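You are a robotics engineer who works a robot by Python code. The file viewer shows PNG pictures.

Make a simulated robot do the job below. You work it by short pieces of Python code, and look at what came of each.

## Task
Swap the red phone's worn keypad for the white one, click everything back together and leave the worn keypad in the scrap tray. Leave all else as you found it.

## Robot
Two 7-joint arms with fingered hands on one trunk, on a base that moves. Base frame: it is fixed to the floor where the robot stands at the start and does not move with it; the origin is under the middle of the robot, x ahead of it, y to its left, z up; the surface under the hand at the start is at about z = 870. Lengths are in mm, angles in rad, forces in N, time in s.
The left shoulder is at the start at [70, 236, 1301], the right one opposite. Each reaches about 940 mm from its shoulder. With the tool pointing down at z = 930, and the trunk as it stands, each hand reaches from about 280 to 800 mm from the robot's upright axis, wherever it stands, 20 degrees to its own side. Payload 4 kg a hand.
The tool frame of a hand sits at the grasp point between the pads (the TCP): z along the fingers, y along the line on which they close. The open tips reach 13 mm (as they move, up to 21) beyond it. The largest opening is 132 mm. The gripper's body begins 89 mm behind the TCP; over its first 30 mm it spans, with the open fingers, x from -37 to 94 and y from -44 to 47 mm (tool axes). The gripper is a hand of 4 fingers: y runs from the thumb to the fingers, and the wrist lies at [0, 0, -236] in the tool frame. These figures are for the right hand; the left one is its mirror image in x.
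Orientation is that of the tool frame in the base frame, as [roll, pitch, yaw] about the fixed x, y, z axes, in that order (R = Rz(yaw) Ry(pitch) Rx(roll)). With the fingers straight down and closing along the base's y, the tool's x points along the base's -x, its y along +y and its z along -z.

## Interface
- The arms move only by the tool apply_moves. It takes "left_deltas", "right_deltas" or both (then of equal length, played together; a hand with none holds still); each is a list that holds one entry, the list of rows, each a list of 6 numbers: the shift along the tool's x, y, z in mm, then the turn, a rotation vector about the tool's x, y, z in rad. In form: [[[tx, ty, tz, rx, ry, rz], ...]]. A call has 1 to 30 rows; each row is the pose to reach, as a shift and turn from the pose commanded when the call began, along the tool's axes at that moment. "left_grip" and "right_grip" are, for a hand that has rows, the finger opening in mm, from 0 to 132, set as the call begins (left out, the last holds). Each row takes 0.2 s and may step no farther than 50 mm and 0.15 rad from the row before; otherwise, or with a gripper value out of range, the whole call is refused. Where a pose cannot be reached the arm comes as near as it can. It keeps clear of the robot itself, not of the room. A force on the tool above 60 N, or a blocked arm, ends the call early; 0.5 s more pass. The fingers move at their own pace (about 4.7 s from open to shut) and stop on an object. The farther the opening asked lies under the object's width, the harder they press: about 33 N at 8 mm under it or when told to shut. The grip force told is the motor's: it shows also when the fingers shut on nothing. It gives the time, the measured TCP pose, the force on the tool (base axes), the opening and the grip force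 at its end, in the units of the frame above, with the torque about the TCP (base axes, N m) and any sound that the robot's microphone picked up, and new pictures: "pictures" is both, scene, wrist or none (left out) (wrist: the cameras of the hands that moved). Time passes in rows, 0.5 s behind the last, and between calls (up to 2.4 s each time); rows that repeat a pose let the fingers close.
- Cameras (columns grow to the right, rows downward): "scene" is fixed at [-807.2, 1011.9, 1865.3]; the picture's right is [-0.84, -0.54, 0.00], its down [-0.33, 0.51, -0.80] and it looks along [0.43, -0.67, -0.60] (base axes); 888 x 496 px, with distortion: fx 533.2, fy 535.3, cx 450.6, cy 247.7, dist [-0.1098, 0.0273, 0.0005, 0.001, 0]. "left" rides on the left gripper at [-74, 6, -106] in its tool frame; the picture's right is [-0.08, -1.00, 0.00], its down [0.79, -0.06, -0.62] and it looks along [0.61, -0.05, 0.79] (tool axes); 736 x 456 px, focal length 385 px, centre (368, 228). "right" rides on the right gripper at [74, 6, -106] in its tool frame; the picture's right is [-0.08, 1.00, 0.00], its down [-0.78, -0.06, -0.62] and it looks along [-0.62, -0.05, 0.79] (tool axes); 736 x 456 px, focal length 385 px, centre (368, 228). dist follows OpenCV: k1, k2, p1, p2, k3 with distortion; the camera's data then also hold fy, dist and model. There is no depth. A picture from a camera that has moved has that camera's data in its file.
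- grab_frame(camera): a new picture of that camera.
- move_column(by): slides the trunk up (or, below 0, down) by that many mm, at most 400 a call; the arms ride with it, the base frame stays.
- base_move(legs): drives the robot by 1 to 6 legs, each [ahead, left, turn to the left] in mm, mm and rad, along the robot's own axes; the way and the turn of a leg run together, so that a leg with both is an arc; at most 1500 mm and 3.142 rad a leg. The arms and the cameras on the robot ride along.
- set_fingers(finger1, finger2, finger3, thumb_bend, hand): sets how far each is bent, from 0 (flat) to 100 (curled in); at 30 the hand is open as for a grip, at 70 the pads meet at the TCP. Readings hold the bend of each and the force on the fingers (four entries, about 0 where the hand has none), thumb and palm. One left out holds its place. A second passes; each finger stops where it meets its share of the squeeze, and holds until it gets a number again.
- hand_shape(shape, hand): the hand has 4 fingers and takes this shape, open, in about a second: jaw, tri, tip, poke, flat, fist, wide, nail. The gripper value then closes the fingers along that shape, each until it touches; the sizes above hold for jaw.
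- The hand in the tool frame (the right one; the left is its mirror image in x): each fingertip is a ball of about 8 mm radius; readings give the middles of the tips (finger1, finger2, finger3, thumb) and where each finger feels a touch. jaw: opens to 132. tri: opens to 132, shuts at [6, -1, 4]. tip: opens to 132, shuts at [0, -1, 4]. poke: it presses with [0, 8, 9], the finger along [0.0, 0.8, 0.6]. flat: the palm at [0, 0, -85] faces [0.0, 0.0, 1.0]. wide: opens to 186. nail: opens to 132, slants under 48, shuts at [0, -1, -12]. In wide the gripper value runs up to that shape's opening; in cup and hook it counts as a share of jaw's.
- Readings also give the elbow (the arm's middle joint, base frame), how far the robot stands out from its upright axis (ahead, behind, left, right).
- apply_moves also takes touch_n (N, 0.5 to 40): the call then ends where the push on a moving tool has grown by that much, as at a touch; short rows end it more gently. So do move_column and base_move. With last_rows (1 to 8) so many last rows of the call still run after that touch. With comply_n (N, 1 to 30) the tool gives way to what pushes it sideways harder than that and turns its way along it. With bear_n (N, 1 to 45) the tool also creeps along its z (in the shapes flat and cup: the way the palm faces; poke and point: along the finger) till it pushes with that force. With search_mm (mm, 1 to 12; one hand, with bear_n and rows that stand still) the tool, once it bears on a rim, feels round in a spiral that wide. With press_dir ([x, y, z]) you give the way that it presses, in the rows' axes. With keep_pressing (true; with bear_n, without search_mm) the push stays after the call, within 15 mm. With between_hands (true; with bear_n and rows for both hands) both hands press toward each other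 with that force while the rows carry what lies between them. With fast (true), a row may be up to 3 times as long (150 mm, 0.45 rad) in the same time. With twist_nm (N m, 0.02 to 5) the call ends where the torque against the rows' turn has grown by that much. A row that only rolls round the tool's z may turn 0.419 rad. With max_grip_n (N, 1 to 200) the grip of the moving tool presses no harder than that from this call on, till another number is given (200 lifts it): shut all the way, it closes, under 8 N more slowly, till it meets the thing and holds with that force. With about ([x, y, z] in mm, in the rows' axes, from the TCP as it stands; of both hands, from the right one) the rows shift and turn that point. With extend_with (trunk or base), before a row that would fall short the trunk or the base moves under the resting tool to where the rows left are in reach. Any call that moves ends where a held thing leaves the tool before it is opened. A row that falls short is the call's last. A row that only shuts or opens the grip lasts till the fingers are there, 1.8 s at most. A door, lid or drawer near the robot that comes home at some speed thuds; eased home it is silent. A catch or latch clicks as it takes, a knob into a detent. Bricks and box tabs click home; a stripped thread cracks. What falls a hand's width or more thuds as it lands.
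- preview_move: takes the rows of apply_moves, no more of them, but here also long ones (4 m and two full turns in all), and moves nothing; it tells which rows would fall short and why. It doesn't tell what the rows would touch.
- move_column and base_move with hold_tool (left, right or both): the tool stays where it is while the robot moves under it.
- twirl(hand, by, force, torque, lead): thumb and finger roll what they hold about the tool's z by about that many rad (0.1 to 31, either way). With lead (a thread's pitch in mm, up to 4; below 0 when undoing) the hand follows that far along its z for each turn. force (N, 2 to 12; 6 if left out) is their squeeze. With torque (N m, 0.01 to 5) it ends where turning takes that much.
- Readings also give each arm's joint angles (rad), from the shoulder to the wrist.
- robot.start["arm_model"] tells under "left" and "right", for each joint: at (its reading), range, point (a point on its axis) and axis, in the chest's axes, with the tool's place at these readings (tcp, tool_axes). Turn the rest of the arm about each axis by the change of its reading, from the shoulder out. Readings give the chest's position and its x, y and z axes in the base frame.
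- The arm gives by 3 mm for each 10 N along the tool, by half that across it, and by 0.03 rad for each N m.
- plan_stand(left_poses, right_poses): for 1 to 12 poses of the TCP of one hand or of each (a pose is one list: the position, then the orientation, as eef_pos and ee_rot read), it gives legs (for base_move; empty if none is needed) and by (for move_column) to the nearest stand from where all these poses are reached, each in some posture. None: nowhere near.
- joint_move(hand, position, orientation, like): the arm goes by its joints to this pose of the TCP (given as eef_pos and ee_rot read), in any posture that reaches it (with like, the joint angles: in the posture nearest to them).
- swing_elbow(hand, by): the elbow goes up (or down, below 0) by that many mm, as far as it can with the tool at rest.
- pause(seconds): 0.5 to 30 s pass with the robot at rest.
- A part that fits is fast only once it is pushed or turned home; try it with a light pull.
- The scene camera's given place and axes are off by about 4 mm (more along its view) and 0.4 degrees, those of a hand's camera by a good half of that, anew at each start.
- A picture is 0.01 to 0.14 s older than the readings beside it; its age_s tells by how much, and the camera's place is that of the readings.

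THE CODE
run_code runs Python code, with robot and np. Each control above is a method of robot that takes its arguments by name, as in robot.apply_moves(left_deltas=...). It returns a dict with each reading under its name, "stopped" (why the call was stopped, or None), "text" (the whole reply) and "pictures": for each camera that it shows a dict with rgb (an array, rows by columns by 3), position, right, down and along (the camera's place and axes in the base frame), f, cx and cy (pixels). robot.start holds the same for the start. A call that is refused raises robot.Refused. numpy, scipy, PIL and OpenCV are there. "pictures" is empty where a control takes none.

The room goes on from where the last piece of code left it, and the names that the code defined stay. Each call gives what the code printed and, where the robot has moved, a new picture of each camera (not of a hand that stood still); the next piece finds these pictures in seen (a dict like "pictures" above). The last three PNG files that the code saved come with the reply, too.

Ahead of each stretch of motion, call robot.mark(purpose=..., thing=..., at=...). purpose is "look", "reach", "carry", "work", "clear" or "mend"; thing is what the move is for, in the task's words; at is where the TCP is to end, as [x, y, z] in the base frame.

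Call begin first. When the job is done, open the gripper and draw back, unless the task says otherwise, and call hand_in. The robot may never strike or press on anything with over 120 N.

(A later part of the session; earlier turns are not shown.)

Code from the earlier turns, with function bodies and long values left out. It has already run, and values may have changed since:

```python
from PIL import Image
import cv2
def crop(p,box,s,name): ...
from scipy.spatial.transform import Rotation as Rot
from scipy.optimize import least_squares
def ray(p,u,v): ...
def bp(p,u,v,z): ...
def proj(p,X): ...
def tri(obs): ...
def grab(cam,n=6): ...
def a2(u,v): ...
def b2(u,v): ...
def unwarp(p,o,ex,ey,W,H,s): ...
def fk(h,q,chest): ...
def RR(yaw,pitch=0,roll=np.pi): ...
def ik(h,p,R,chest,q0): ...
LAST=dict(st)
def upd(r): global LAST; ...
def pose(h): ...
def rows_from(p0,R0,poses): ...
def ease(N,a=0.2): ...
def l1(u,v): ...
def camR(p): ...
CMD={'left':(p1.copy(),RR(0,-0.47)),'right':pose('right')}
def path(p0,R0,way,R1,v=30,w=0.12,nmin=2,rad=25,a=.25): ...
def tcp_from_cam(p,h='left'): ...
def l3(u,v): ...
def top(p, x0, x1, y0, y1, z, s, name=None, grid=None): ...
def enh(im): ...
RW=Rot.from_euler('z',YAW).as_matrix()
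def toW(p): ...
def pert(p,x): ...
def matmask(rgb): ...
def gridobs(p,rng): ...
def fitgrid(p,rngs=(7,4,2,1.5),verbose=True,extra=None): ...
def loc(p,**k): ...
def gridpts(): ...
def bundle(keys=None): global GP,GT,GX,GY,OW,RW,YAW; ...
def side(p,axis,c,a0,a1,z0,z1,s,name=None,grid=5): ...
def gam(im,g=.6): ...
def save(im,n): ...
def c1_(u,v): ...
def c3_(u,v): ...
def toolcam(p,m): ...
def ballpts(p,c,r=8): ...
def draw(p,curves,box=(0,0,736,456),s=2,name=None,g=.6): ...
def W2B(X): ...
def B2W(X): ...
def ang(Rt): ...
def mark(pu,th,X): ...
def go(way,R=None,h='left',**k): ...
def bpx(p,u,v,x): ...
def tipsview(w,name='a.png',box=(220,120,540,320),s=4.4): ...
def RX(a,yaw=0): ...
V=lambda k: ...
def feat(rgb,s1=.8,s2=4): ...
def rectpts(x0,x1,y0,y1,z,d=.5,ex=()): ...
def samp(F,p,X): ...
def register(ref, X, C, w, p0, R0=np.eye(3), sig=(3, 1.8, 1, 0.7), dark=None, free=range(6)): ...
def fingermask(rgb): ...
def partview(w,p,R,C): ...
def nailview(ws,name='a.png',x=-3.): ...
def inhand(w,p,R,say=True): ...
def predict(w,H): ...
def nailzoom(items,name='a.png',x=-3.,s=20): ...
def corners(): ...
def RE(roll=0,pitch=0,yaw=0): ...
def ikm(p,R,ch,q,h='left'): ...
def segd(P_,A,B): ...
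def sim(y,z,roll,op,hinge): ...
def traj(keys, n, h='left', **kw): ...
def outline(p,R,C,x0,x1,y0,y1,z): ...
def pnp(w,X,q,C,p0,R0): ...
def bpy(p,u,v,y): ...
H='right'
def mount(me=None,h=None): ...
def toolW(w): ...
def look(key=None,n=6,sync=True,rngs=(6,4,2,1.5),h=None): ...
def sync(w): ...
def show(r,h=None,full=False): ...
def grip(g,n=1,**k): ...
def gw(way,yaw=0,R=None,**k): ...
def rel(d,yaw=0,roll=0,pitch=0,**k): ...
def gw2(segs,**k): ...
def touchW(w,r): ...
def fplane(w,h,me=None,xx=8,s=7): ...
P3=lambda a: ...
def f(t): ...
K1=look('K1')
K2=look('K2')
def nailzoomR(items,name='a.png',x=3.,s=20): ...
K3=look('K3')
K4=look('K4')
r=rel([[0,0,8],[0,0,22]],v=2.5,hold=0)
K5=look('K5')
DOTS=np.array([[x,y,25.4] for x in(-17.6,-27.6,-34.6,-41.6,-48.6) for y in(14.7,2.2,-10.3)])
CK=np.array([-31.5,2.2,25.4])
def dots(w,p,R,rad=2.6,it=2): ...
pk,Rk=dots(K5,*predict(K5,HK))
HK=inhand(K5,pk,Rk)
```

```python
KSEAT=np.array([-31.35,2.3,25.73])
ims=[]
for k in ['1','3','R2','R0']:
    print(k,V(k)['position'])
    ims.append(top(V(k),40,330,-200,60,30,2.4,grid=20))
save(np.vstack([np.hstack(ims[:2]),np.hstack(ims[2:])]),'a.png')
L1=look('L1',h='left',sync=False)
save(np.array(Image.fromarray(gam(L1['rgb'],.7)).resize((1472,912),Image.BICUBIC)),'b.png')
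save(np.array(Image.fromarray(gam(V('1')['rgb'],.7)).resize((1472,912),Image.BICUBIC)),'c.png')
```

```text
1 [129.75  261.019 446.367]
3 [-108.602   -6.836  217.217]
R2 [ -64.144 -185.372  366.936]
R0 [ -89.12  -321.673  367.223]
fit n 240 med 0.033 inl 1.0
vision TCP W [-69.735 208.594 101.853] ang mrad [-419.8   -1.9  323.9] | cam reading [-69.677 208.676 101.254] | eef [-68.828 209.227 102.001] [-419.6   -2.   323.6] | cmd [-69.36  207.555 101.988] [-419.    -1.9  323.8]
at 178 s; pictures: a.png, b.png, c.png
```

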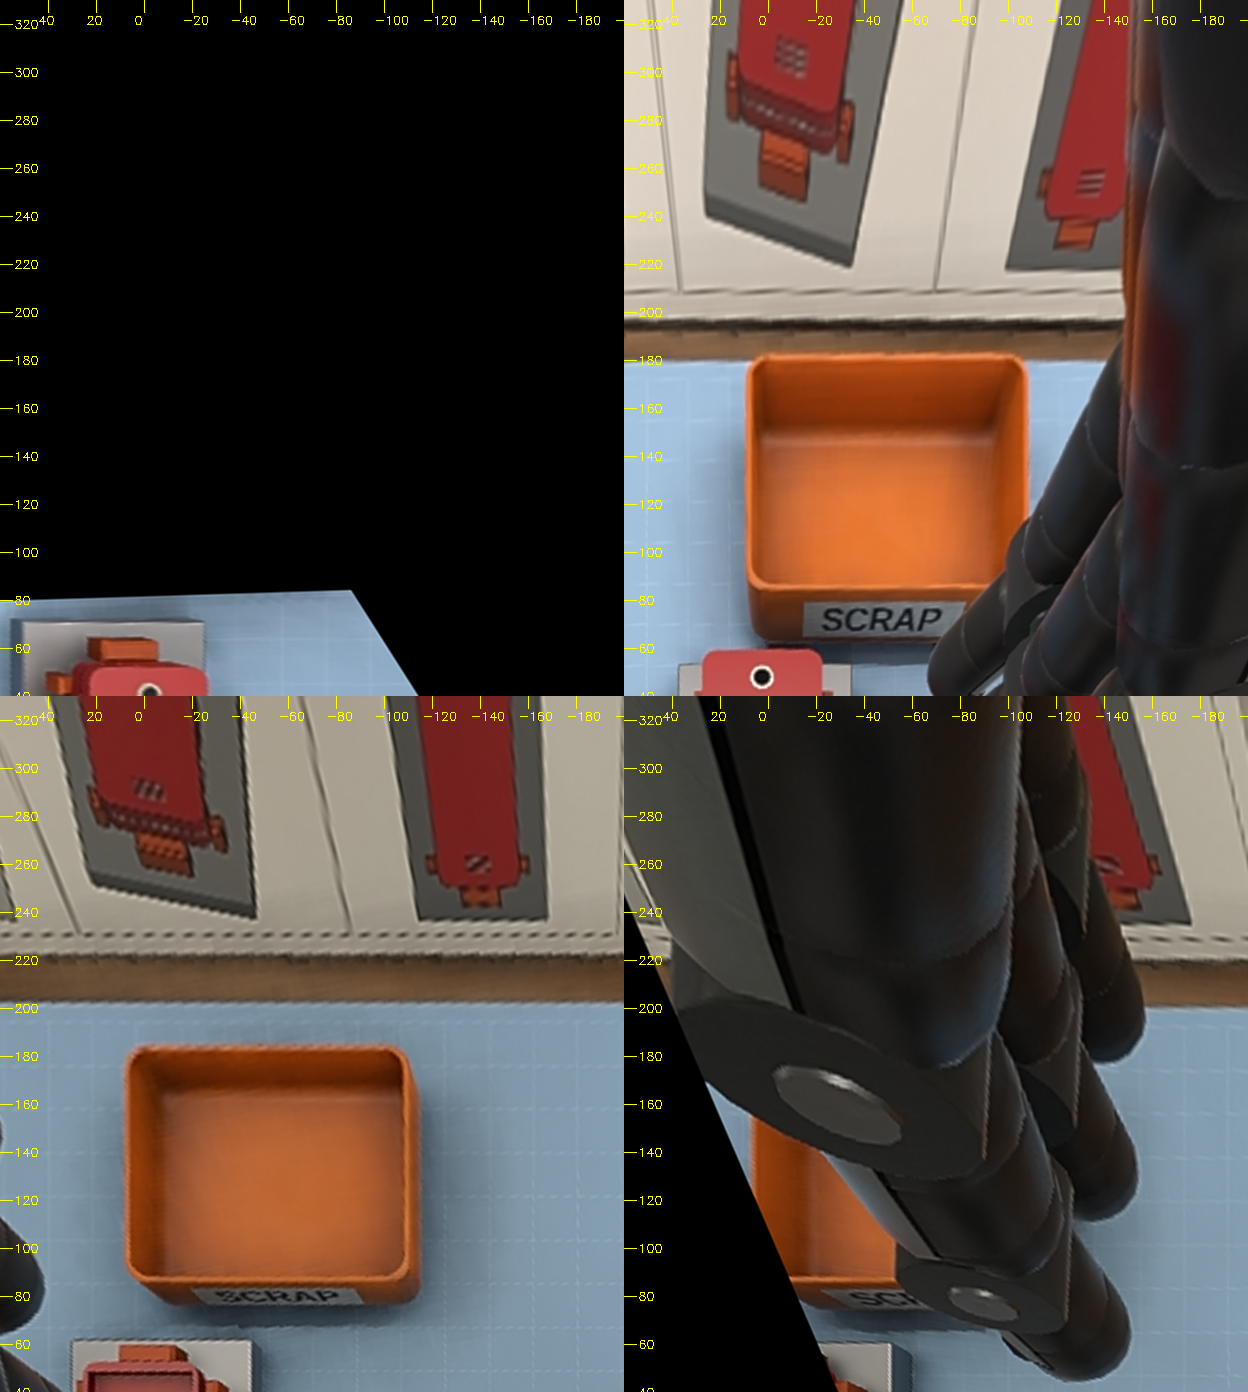

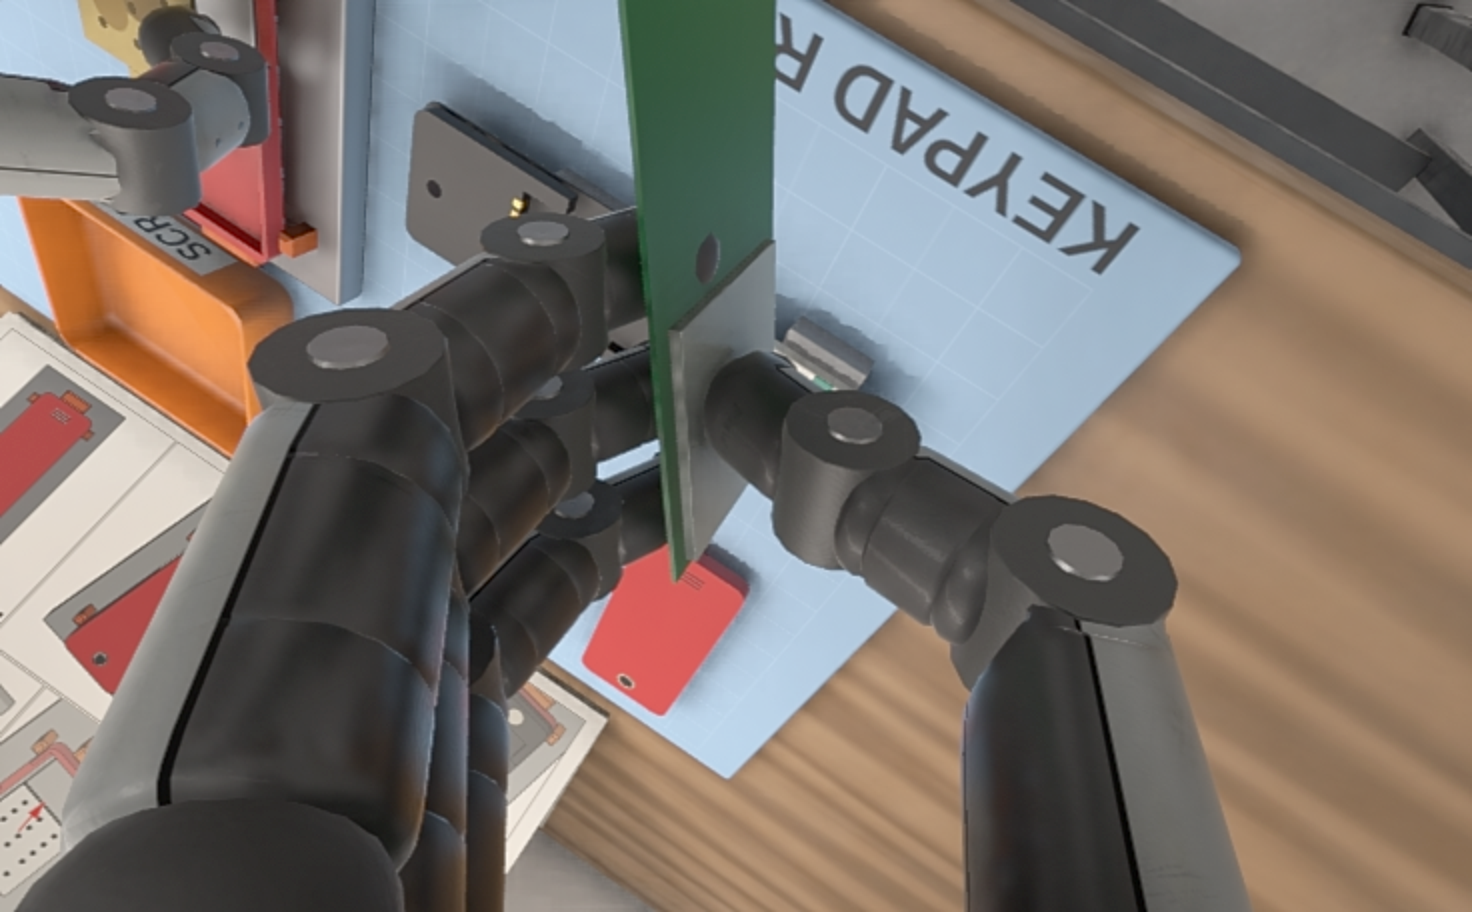

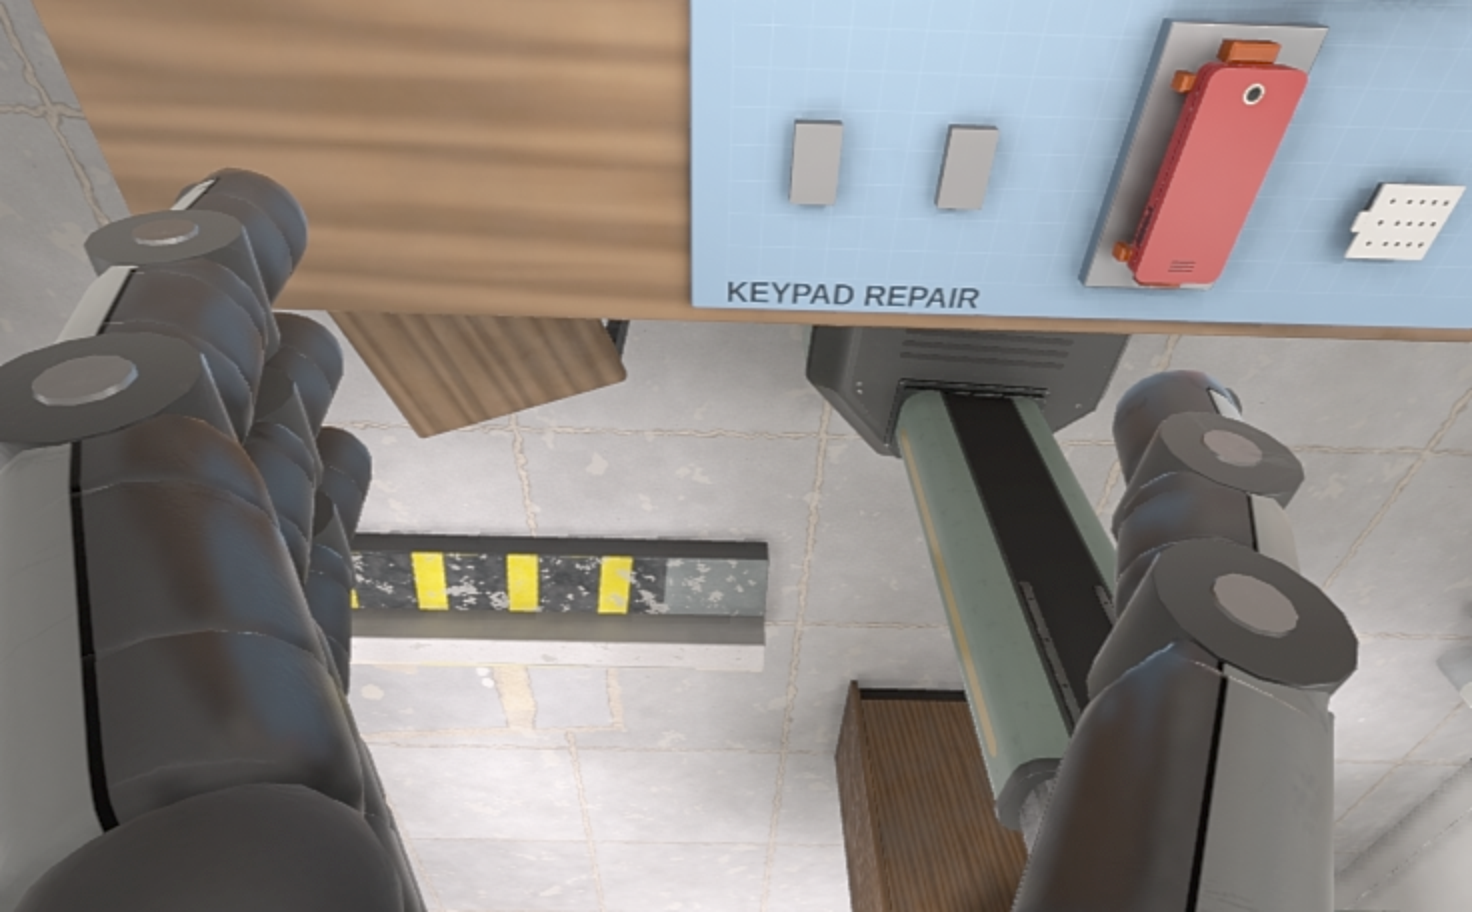

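```python
print(LAST['right_joints'] if 'right_joints' in LAST else [k for k in LAST])
def prev(ps,h=None):
    h=h or H;p0,R0=CMD[h];t=robot.preview_move(**{h+'_deltas':[rows_from(p0,R0,[(W2B(p),RW@(RR(y) if np.ndim(y)==0 else y)) for p,y in ps])]});print(t['text'])
prev([([-20,0,60],.1),([136,-52,55],.6),([136,-52,18],.6),([136,-52,55],.6),([-29,-131,50],np.pi/2),([-29,-131,8],np.pi/2),([-29,-131,50],np.pi/2),([-31,2,50],0),([-31,2,20],0)])
print(RR(0),RR(.6))
```

```text
['stopped', 'text', 'clock', 'left_eef_pos', 'left_ee_rot', 'left_wrist_force', 'left_torque', 'left_grip_width', 'left_grasp_force', 'left_shape', 'left_bend', 'left_finger forces', 'left_fingertips', 'left_joint angles', 'left_elbow', 'right_eef_pos', 'right_ee_rot', 'right_wrist_force', 'right_torque', 'right_grip_width', 'right_grasp_force', 'right_shape', 'right_bend', 'right_finger forces', 'right_fingertips', 'right_joint angles', 'right_elbow', 'trunk travel left (down, up)', 'robot x, y, heading', 'stands out', 'chest position', 'chest axes', 'pictures', 'arm_model', "left joints allow a turn about the tool's z of", 'left hand out of reach, approached as far as the arm can', 'left_mean force', 'left_touch', 'right_mean force', 'heard', 'stopped in row 7 (left hand)', 'stopped in row 5 (left hand)', 'stopped in row 6 (left hand)', 'stopped in row 10 (left hand)', 'stopped in row 8 (left hand)', 'stopped in row 4 (left hand)', "right joints allow a turn about the tool's z of", 'right_touch', 'stopped in row 7 (right hand)']
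every row is in reach
right fingertips at the last pose, as now bent (base frame): [[652.0, 98.0, 898.0], [626.0, 152.0, 910.0], [606.0, 96.0, 897.0], [624.0, 206.0, 911.0]]
[[ 1.  0.  0.]
 [ 0. -1. -0.]
 [ 0.  0. -1.]] [[ 0.825  0.565  0.   ]
 [ 0.565 -0.825 -0.   ]
 [-0.     0.    -1.   ]]
at 178 s; pictures: scene
```

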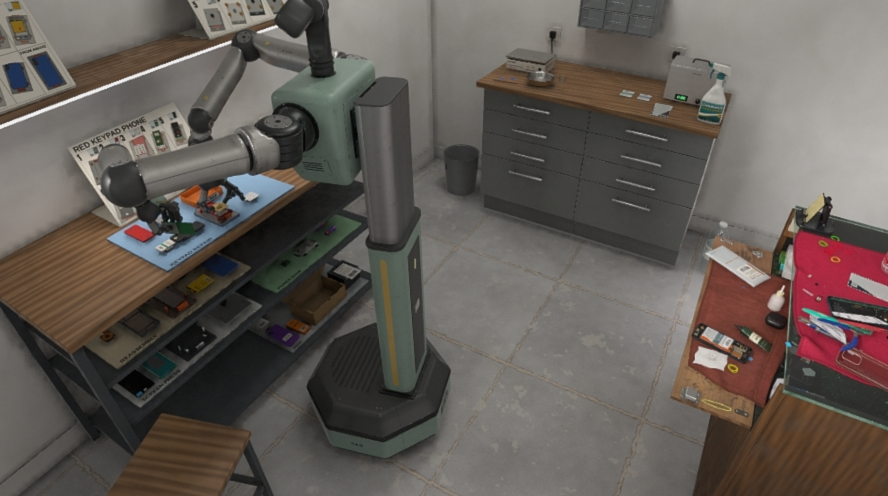

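```python
mark('carry','worn keypad',[138,-51.7,24])
r=gw2([([[-25,0,54],[138,-51.7,54],[138,-51.7,25]],.6,18)],hold=0)
K6=look('K6')
pk,Rk=dots(K6,*predict(K6,HK));HK=inhand(K6,pk,Rk)
top(K6,60,200,-130,30,27.5,6,'a.png',grid=10)
save(np.array(Image.fromarray(gam(K6['rgb'],.7)).resize((1472,912),Image.BICUBIC)),'b.png')
print(LAST['right_joint angles'])
```

```text
clock=181.6; stopped=None; wrist_force=[-0.1, 0.0, 0.6]; torque=[-0.02, -0.01, 0.0]; grip_width=35.9; grasp_force=4.8; finger forces=[0.1, 3.9, 0.0, 0.0, 3.7, 0.1]; fingertips=[[23.4, 82.5, 0.7], [-0.3, 26.1, -10.8], [-22.8, 81.5, 1.5], [0.5, -27.7, -12.5]]; touch=[None, [1.3, 21.3, -3.5], None, [-1.1, -22.4, -2.9]] eefW [139.786 -53.937  27.801]
   other hand forces [4.8, 6.7, 5.7, 0.0, 17.3, 0.1]
fit n 738 med 0.037 inl 0.99
vision TCP W [137.85  -54.728  26.03 ] ang mrad [ -1.4   1.  597.3] | cam reading [137.655 -53.128  26.683] | eef [139.786 -53.937  27.801] [ -1.6   2.  597.6] | cmd [138.  -51.7  25. ] [  0.   0. 600.]
dots 14 [138.642 -54.545  30.992] [ -3.4  -5.8 595.5] 0.06
   in hand [ 0.753  0.301 -4.962] [-2.1 -6.8 -1.8]
[1.703, 0.066, -2.231, 1.066, -1.04, 0.414, -2.393]
at 182 s; pictures: scene, right, a.png, b.png
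```

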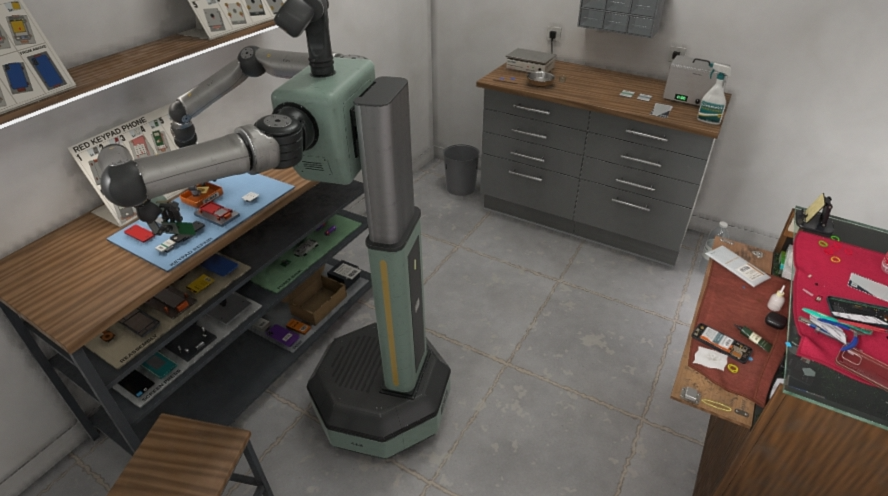

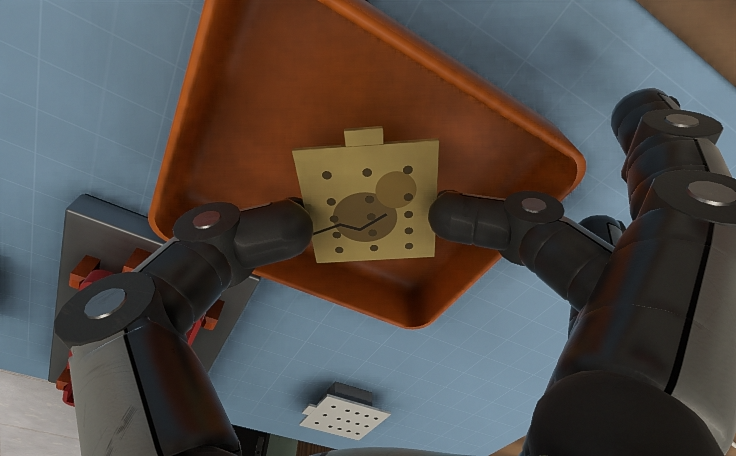

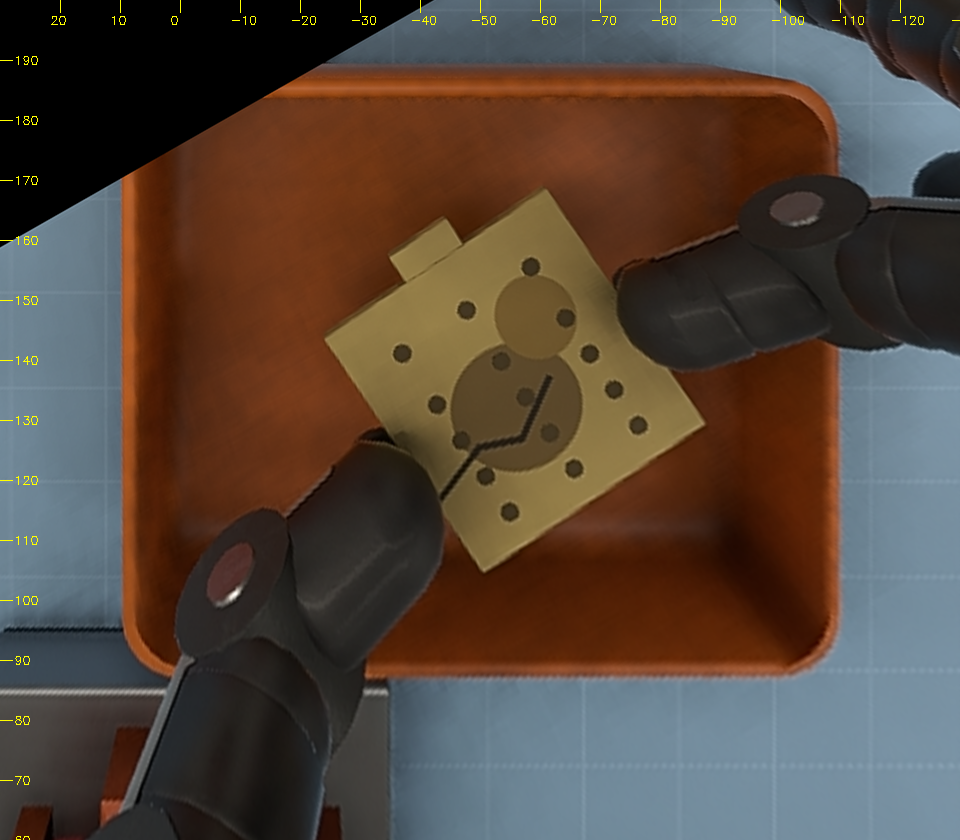

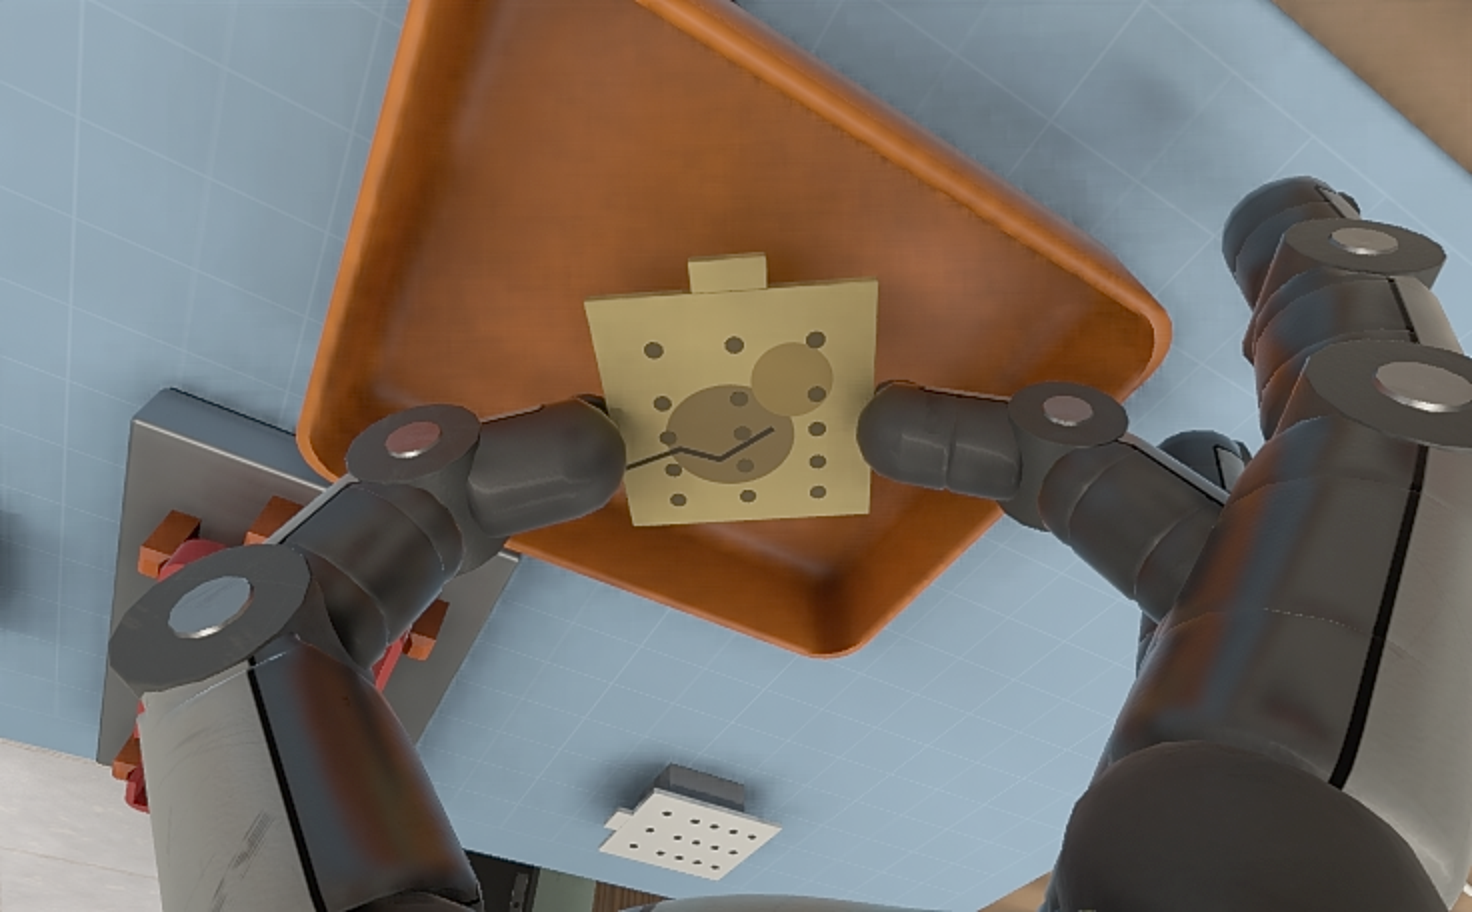

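```python
mark('carry','worn keypad',[138,-54.3,13])
r=gw([138,-54.3,13],yaw=.6,v=5,touch_n=4)
mark('clear','worn keypad',[138,-54.3,52])
grip(43,1)
K7=look('K7')
save(np.array(Image.fromarray(gam(K7['rgb'],.7)).resize((1472,912),Image.BICUBIC)),'b.png')
pw,Rw_=dots(K1,np.array([-29,-131,13.]),Rot.from_euler('z',np.pi/2).as_matrix())
```

```text
clock=182.7; stopped=None; wrist_force=[-0.1, 0.6, 0.0]; torque=[0.0, -0.04, 0.03]; grip_width=35.9; grasp_force=4.9; finger forces=[0.0, 3.9, 0.0, 0.0, 3.7, 0.0]; fingertips=[[23.4, 82.5, 0.7], [-0.3, 26.1, -10.8], [-22.8, 81.5, 1.5], [0.5, -27.7, -12.5]]; touch=[None, [1.0, 20.5, -3.5], None, [-1.0, -22.2, -2.9]] eefW [136.427 -52.98   15.101]
   other hand forces [4.7, 6.6, 5.6, 0.0, 17.3, 0.0]
   cmd [795.833 130.454 890.599]
clock=184.2; stopped=None; wrist_force=[-0.1, -0.2, 0.8]; mean force=[-0.1, -0.1, -0.21]; torque=[-0.02, 0.02, -0.04]; grip_width=41.6; grasp_force=0.0; finger forces=[0.0, 0.0, 0.0, 0.0, 0.0, 0.0]; fingertips=[[22.9, 103.5, -12.0], [-0.1, 28.9, -11.2], [-23.0, 102.6, -11.1], [-0.3, -32.1, -11.1]] eefW [136.422 -53.08   15.401]
   other hand forces [4.8, 6.7, 5.8, 0.0, 17.3, 0.0]
fit n 625 med 0.039 inl 0.98
vision TCP W [136.805 -53.205  13.223] ang mrad [ -1.8   0.3 596.2] | cam reading [137.237 -51.98   13.815] | eef [136.422 -53.08   15.401] [ -1.6   1.  596.6] | cmd [138.  -54.3  13. ] [  0.   0. 600.]
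dots 10 [ -28.733 -130.785   13.442] [  -0.9    0.5 1571.6] 0.03
at 184 s; pictures: scene, right, b.png
```

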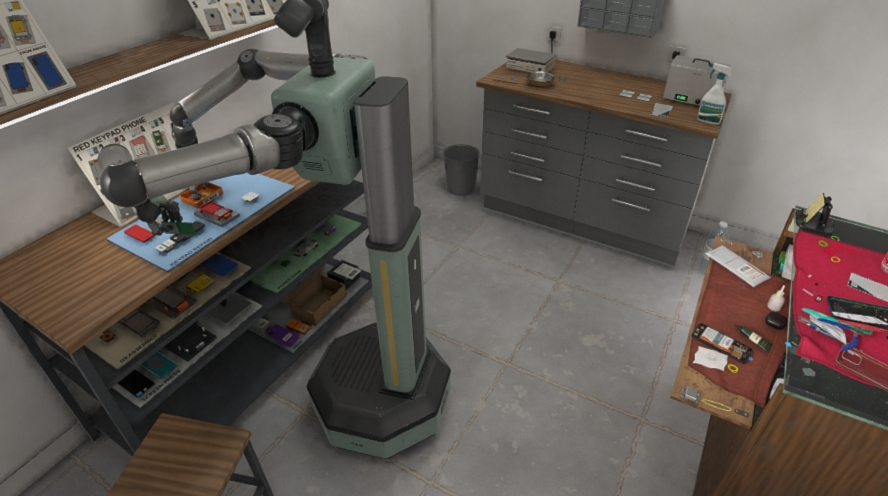

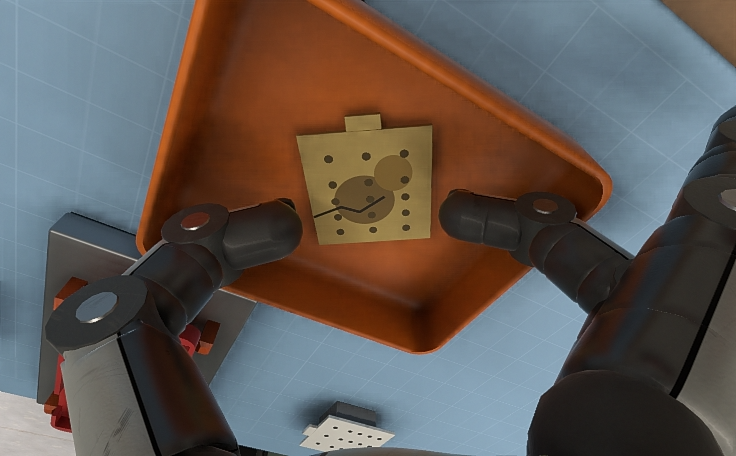

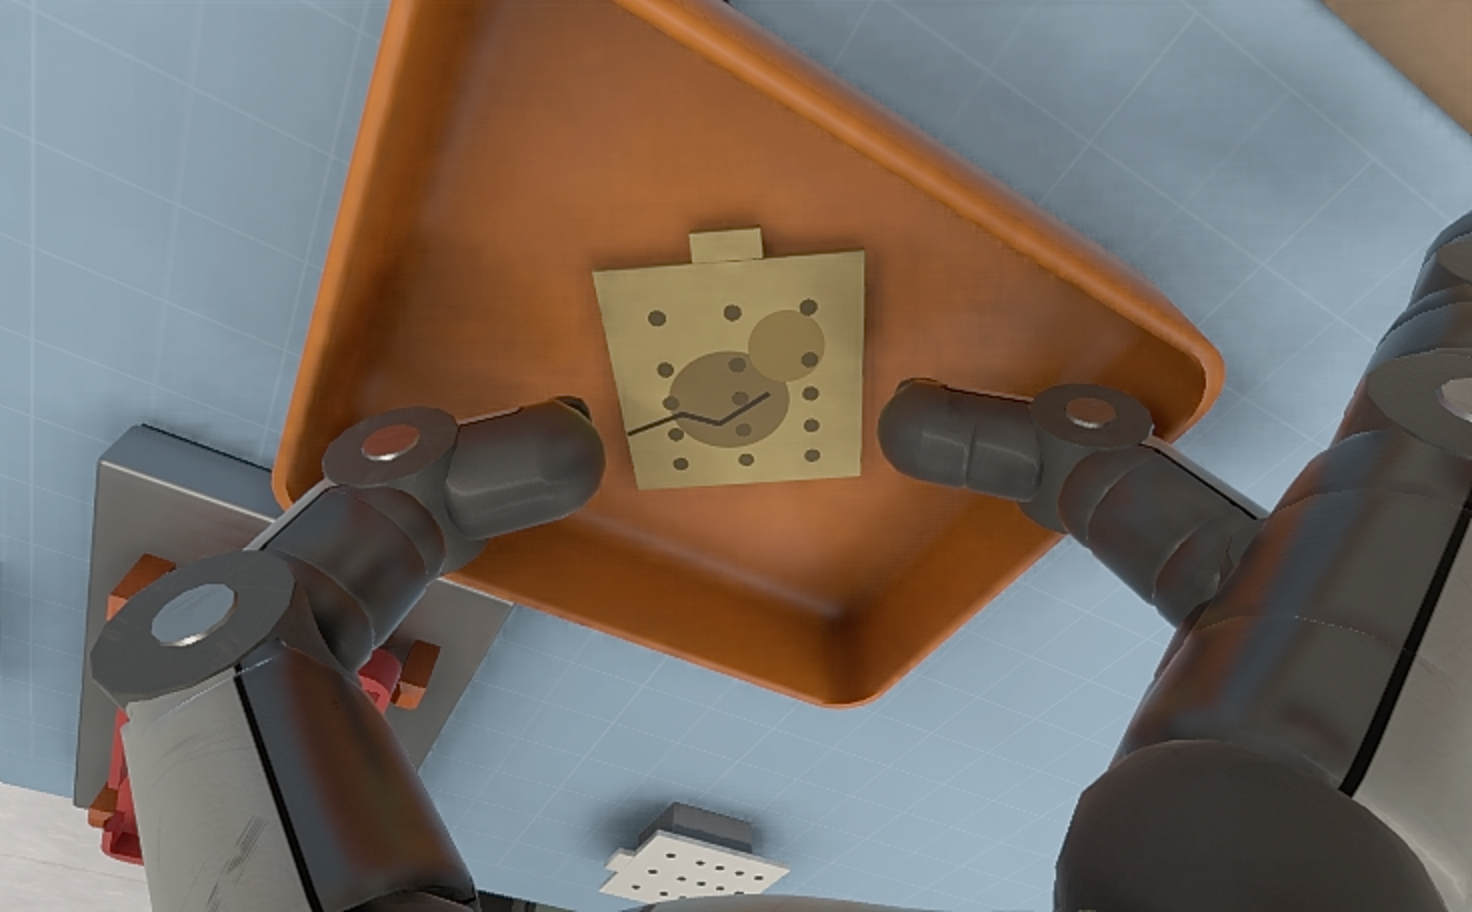

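```python
mark('reach','white keypad',[-29.1,-131.3,8.2])
r=gw2([([137,-53.5,34],.6,10),([[137,-53.5,50],[-29.1,-131.3,50],[-29.1,-131.3,30]],np.pi/2,24),([-29.1,-131.3,16],np.pi/2,8)],hold=0)
K8=look('K8')
pk,Rk=dots(K8,pw,Rw_);inhand(K8,pk,Rk)
print(LAST['right_joint angles'])
tipsview(K8,'b.png')
```

```text
clock=188.1; stopped=None; wrist_force=[0.4, -0.5, 0.4]; torque=[0.02, 0.04, 0.01]; grip_width=41.5; grasp_force=0.0; finger forces=[0.0, 0.0, 0.0, 0.1, 0.1, 0.0]; fingertips=[[22.9, 103.5, -12.0], [-0.1, 28.9, -11.2], [-23.3, 103.2, -11.8], [-0.3, -32.1, -11.1]] eefW [ -26.769 -130.991   15.701]
   other hand forces [4.8, 6.8, 5.7, 0.0, 17.3, 0.0]
fit n 458 med 0.049 inl 1.0
vision TCP W [ -27.448 -131.52    14.931] ang mrad [   3.8    3.8 1571.6] | cam reading [ -25.845 -130.443   16.627] | eef [ -26.769 -130.991   15.701] [   1.6    4.  1571.6] | cmd [ -29.1 -131.3   16. ] [   0.     0.  1570.8]
dots 15 [ -28.72  -130.734   13.508] [   1.2   -0.3 1570.5] 0.03
   in hand [ 0.793 -1.266  1.424] [-2.6 -4.2 -1.1]
[1.869, 0.312, -2.3, 1.916, -0.888, 0.072, -2.915]
at 188 s; pictures: scene, right, b.png
```

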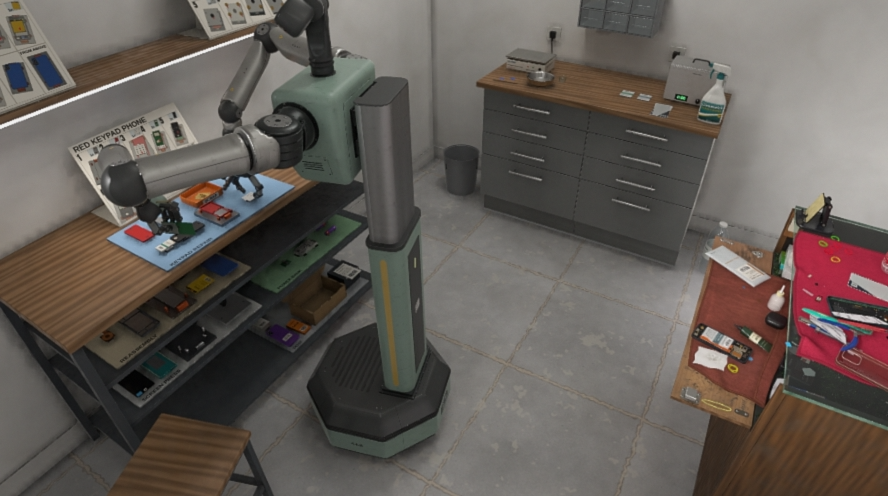

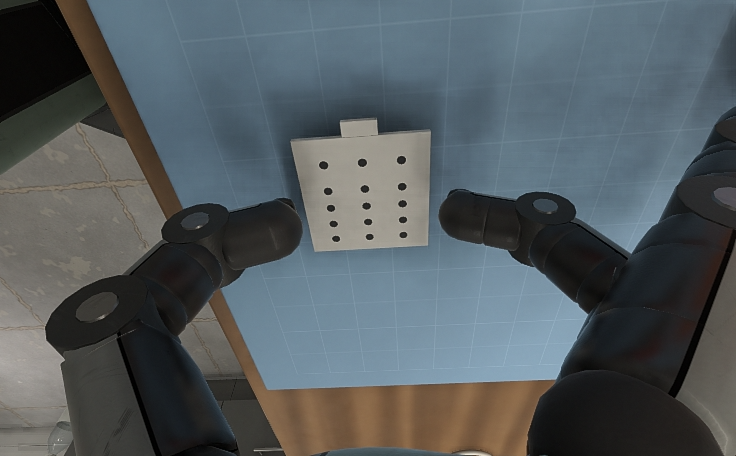

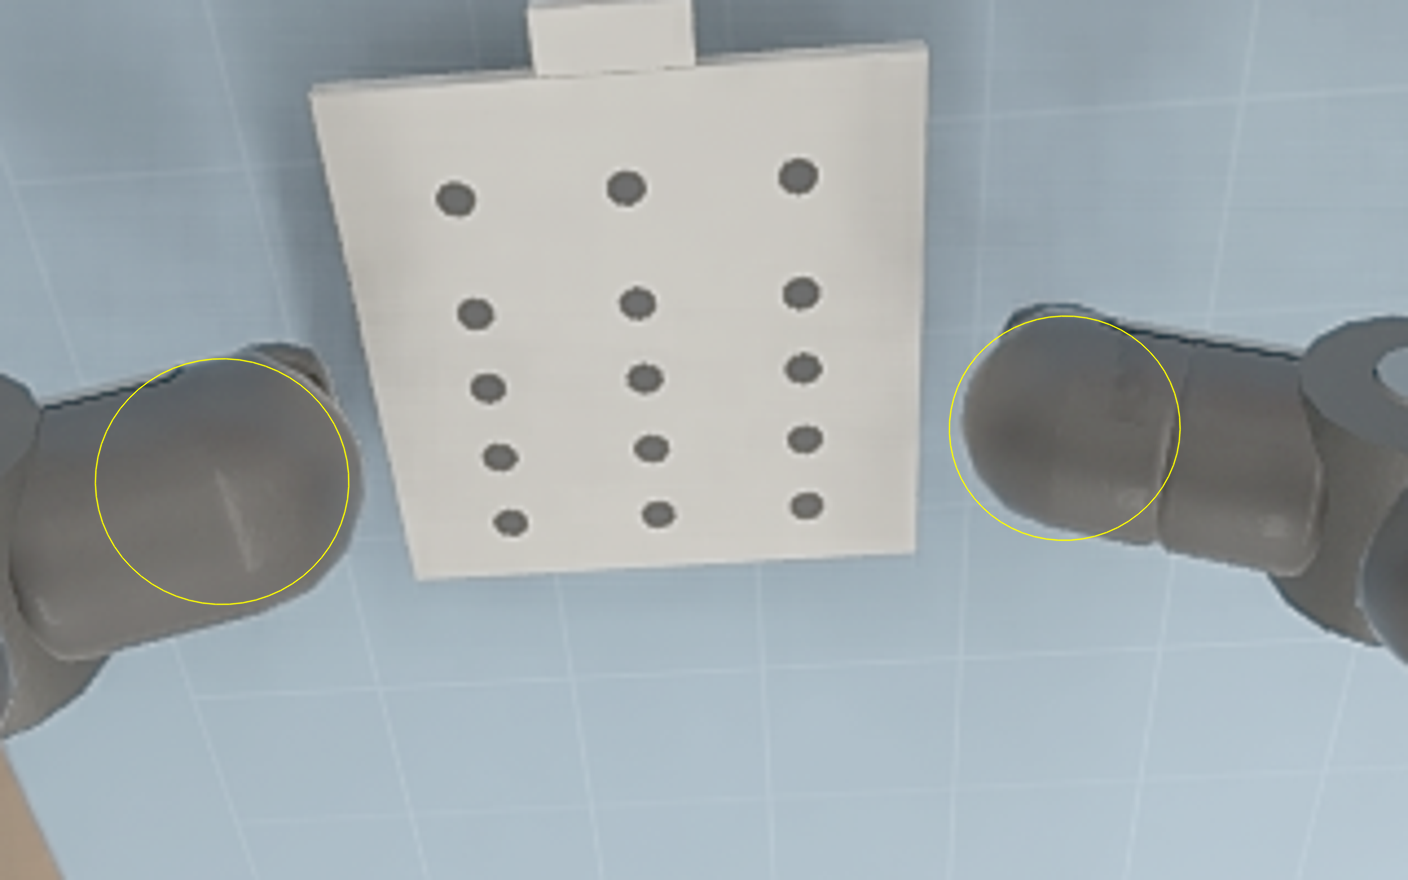

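```python
r=rel([-1.0,0,-6.7],v=2.5,nmin=3)
K9=look('K9')
pk,Rk=dots(K9,pw,Rw_);inhand(K9,pk,Rk)
```

```text
clock=189.3; stopped=None; wrist_force=[0.0, -0.3, -0.2]; torque=[-0.01, -0.03, 0.03]; grip_width=41.5; grasp_force=0.0; finger forces=[0.0, 0.0, 0.1, 0.0, 0.1, 0.0]; fingertips=[[22.9, 103.5, -12.0], [-0.1, 28.9, -11.2], [-23.3, 103.2, -11.8], [-0.3, -32.1, -11.1]] eefW [ -27.164 -130.873   10.001]
   other hand forces [4.8, 6.9, 5.7, 0.0, 17.3, 0.1]
   cmd [633.147  45.594 885.829]
fit n 434 med 0.043 inl 1.0
vision TCP W [ -28.706 -131.576    9.01 ] ang mrad [   2.8    3.7 1571.6] | cam reading [ -28.37  -130.108   10.086] | eef [ -27.164 -130.873   10.001] [   1.6    4.  1571.6] | cmd [ -28.448 -131.52     8.231] [   3.8    3.8 1571.6]
dots 15 [ -28.719 -130.75    13.473] [   0.5   -0.6 1570.5] 0.02
   in hand [ 0.811 -0.025 -4.466] [-2.3 -4.3 -1.2]
at 189 s; pictures: scene, right
```

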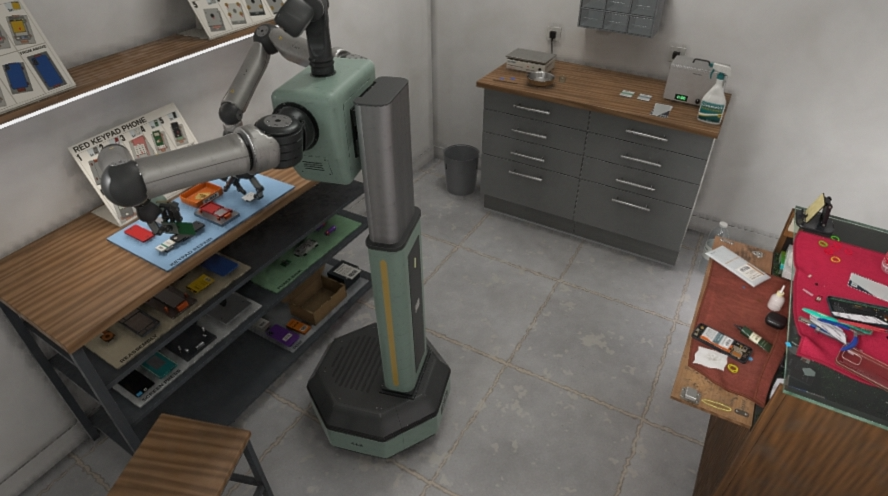

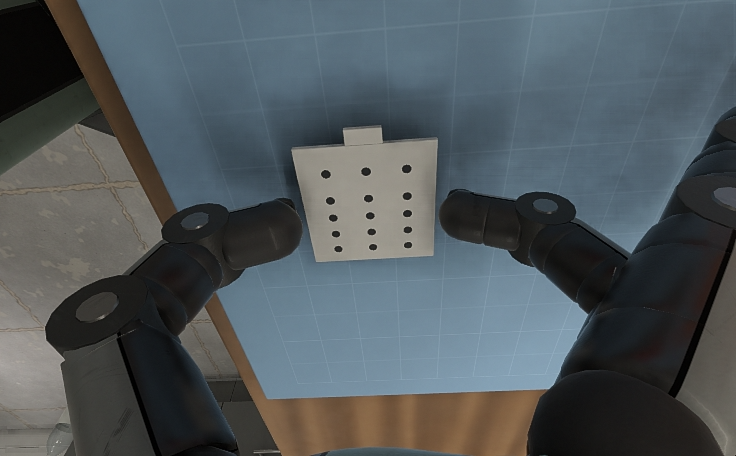

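```python
r=rel([0,0,-.65],grip=28,max_grip_n=5,nmin=1,hold=6)
K10=look('K10')
pk,Rk=dots(K10,pw,Rw_);HK=inhand(K10,pk,Rk)
nailview([K5,K10],'a.png',x=3.)
```

```text
clock=191.4; stopped=None; wrist_force=[0.5, 0.3, -0.4]; mean force=[-0.44, 0.22, 0.07]; torque=[-0.02, -0.04, -0.01]; grip_width=35.2; grasp_force=5.2; finger forces=[0.0, 4.3, 0.1, 0.0, 4.3, 0.0]; fingertips=[[22.9, 84.4, -0.5], [-0.5, 24.8, -11.9], [-23.9, 83.9, 1.1], [-0.1, -28.6, -12.0]]; touch=[None, [-0.4, 20.7, -3.2], None, [-0.8, -22.1, -3.0]] eefW [ -27.259 -130.768   10.001]
   other hand forces [4.8, 6.9, 5.7, 0.0, 17.3, 0.0]
   cmd [632.892  45.526 885.958]
fit n 392 med 0.04 inl 1.0
vision TCP W [ -28.805 -131.543    9.003] ang mrad [   3.2    3.4 1571.7] | cam reading [ -28.491 -130.087   10.176] | eef [ -27.259 -130.768   10.001] [   1.6    4.  1571.6] | cmd [ -28.706 -131.576    8.36 ] [   2.8    3.7 1571.6]
dots 15 [ -28.93  -130.625   13.831] [  -8.4    2.4 1571.9] 0.02
   in hand [ 0.901 -0.14  -4.831] [-11.6  -1.    0.2]
at 191 s; pictures: scene, right, a.png
```

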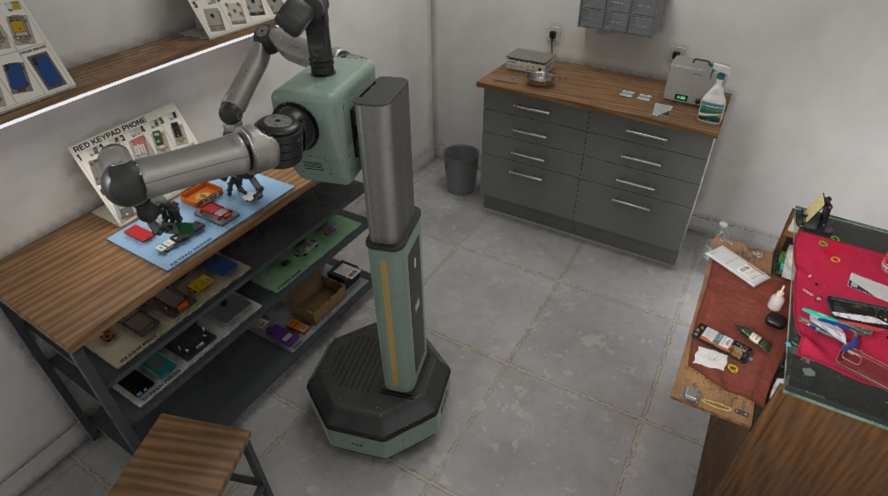

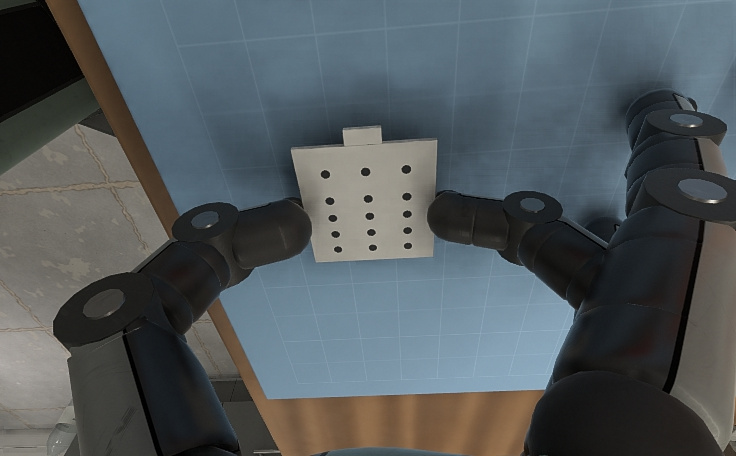

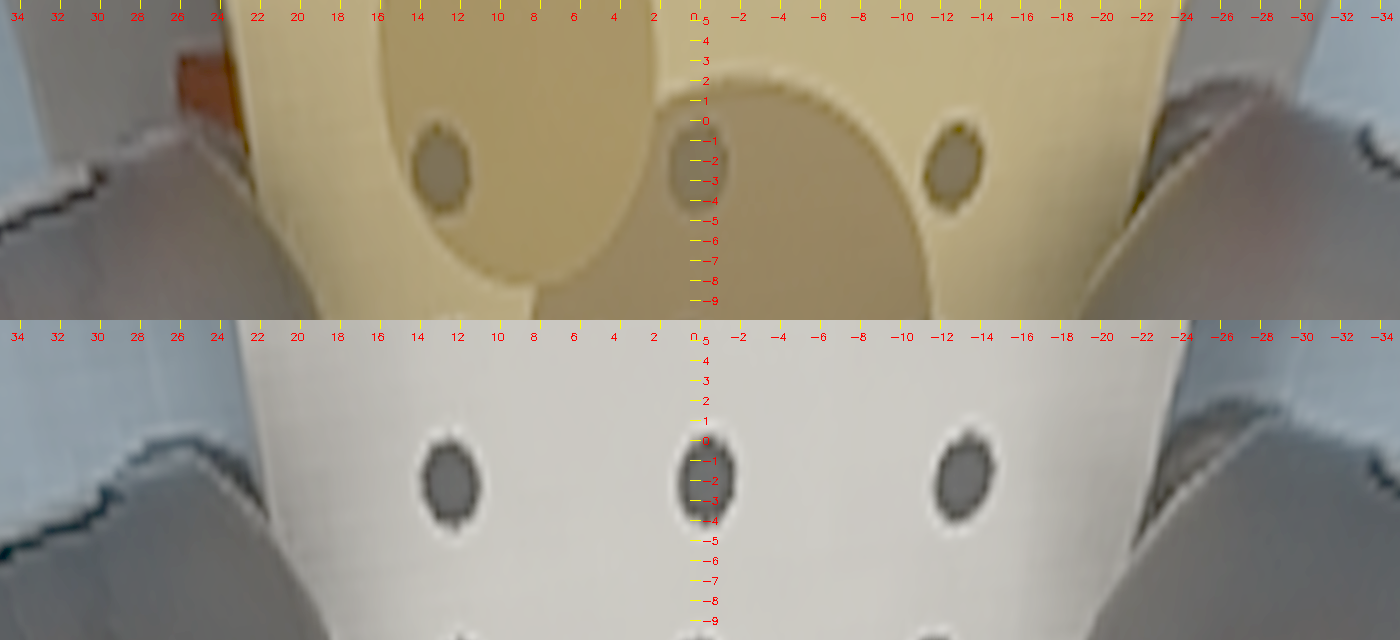

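```python
def aim(Hh,p,R=np.eye(3)):
    Rt=R@Hh[1].T;return np.array(p,float)-Rt@Hh[0],Rt
pt,Rt=aim(HK,KSEAT);print(pt,ang(Rt))
mark('carry','white keypad',pt)
p0=B2W(CMD[H][0]);R0=RW.T@CMD[H][1]
r=gw2([(p0+[0,0,16],R0,6),([p0+[0,0,42],pt+[0,0,30],pt+[0,0,20]],Rt,16),(pt+[0,0,10],Rt,5)],hold=0)
K11=look('K11')
pk,Rk=dots(K11,*predict(K11,HK));HK=inhand(K11,pk,Rk)
tipsview(K11,'b.png',box=(220,80,540,300))
```

```text
[-32.256   2.217  20.899] [11.6  1.  -0.2]
clock=196.0; stopped=None; wrist_force=[0.0, 0.0, -1.2]; torque=[0.0, -0.02, 0.0]; grip_width=35.2; grasp_force=5.2; finger forces=[0.1, 4.3, 0.0, 0.1, 4.4, 0.1]; fingertips=[[22.7, 82.4, 0.6], [-0.5, 24.8, -11.9], [-22.9, 80.4, 1.2], [-0.1, -28.6, -12.0]]; touch=[None, [-0.3, 20.8, -3.0], None, [-0.6, -22.1, -2.7]] eefW [-32.317   1.709  31.001]
   other hand forces [4.8, 6.7, 5.6, 0.1, 17.3, 0.0]
fit n 184 med 0.035 inl 1.0
vision TCP W [-33.063   2.291  30.493] ang mrad [19.2  0.7  2.9] | cam reading [-34.314   3.502  31.983] | eef [-32.317   1.709  31.001] [19.6  2.   3.6] | cmd [-32.256   2.217  30.899] [11.6  1.  -0.2]
dots 15 [-32.197   2.331  35.272] [ 7.5 -0.1  3. ] 0.03
   in hand [ 0.863 -0.13  -4.778] [-11.7  -0.7   0.1]
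at 196 s; pictures: scene, right, b.png
```

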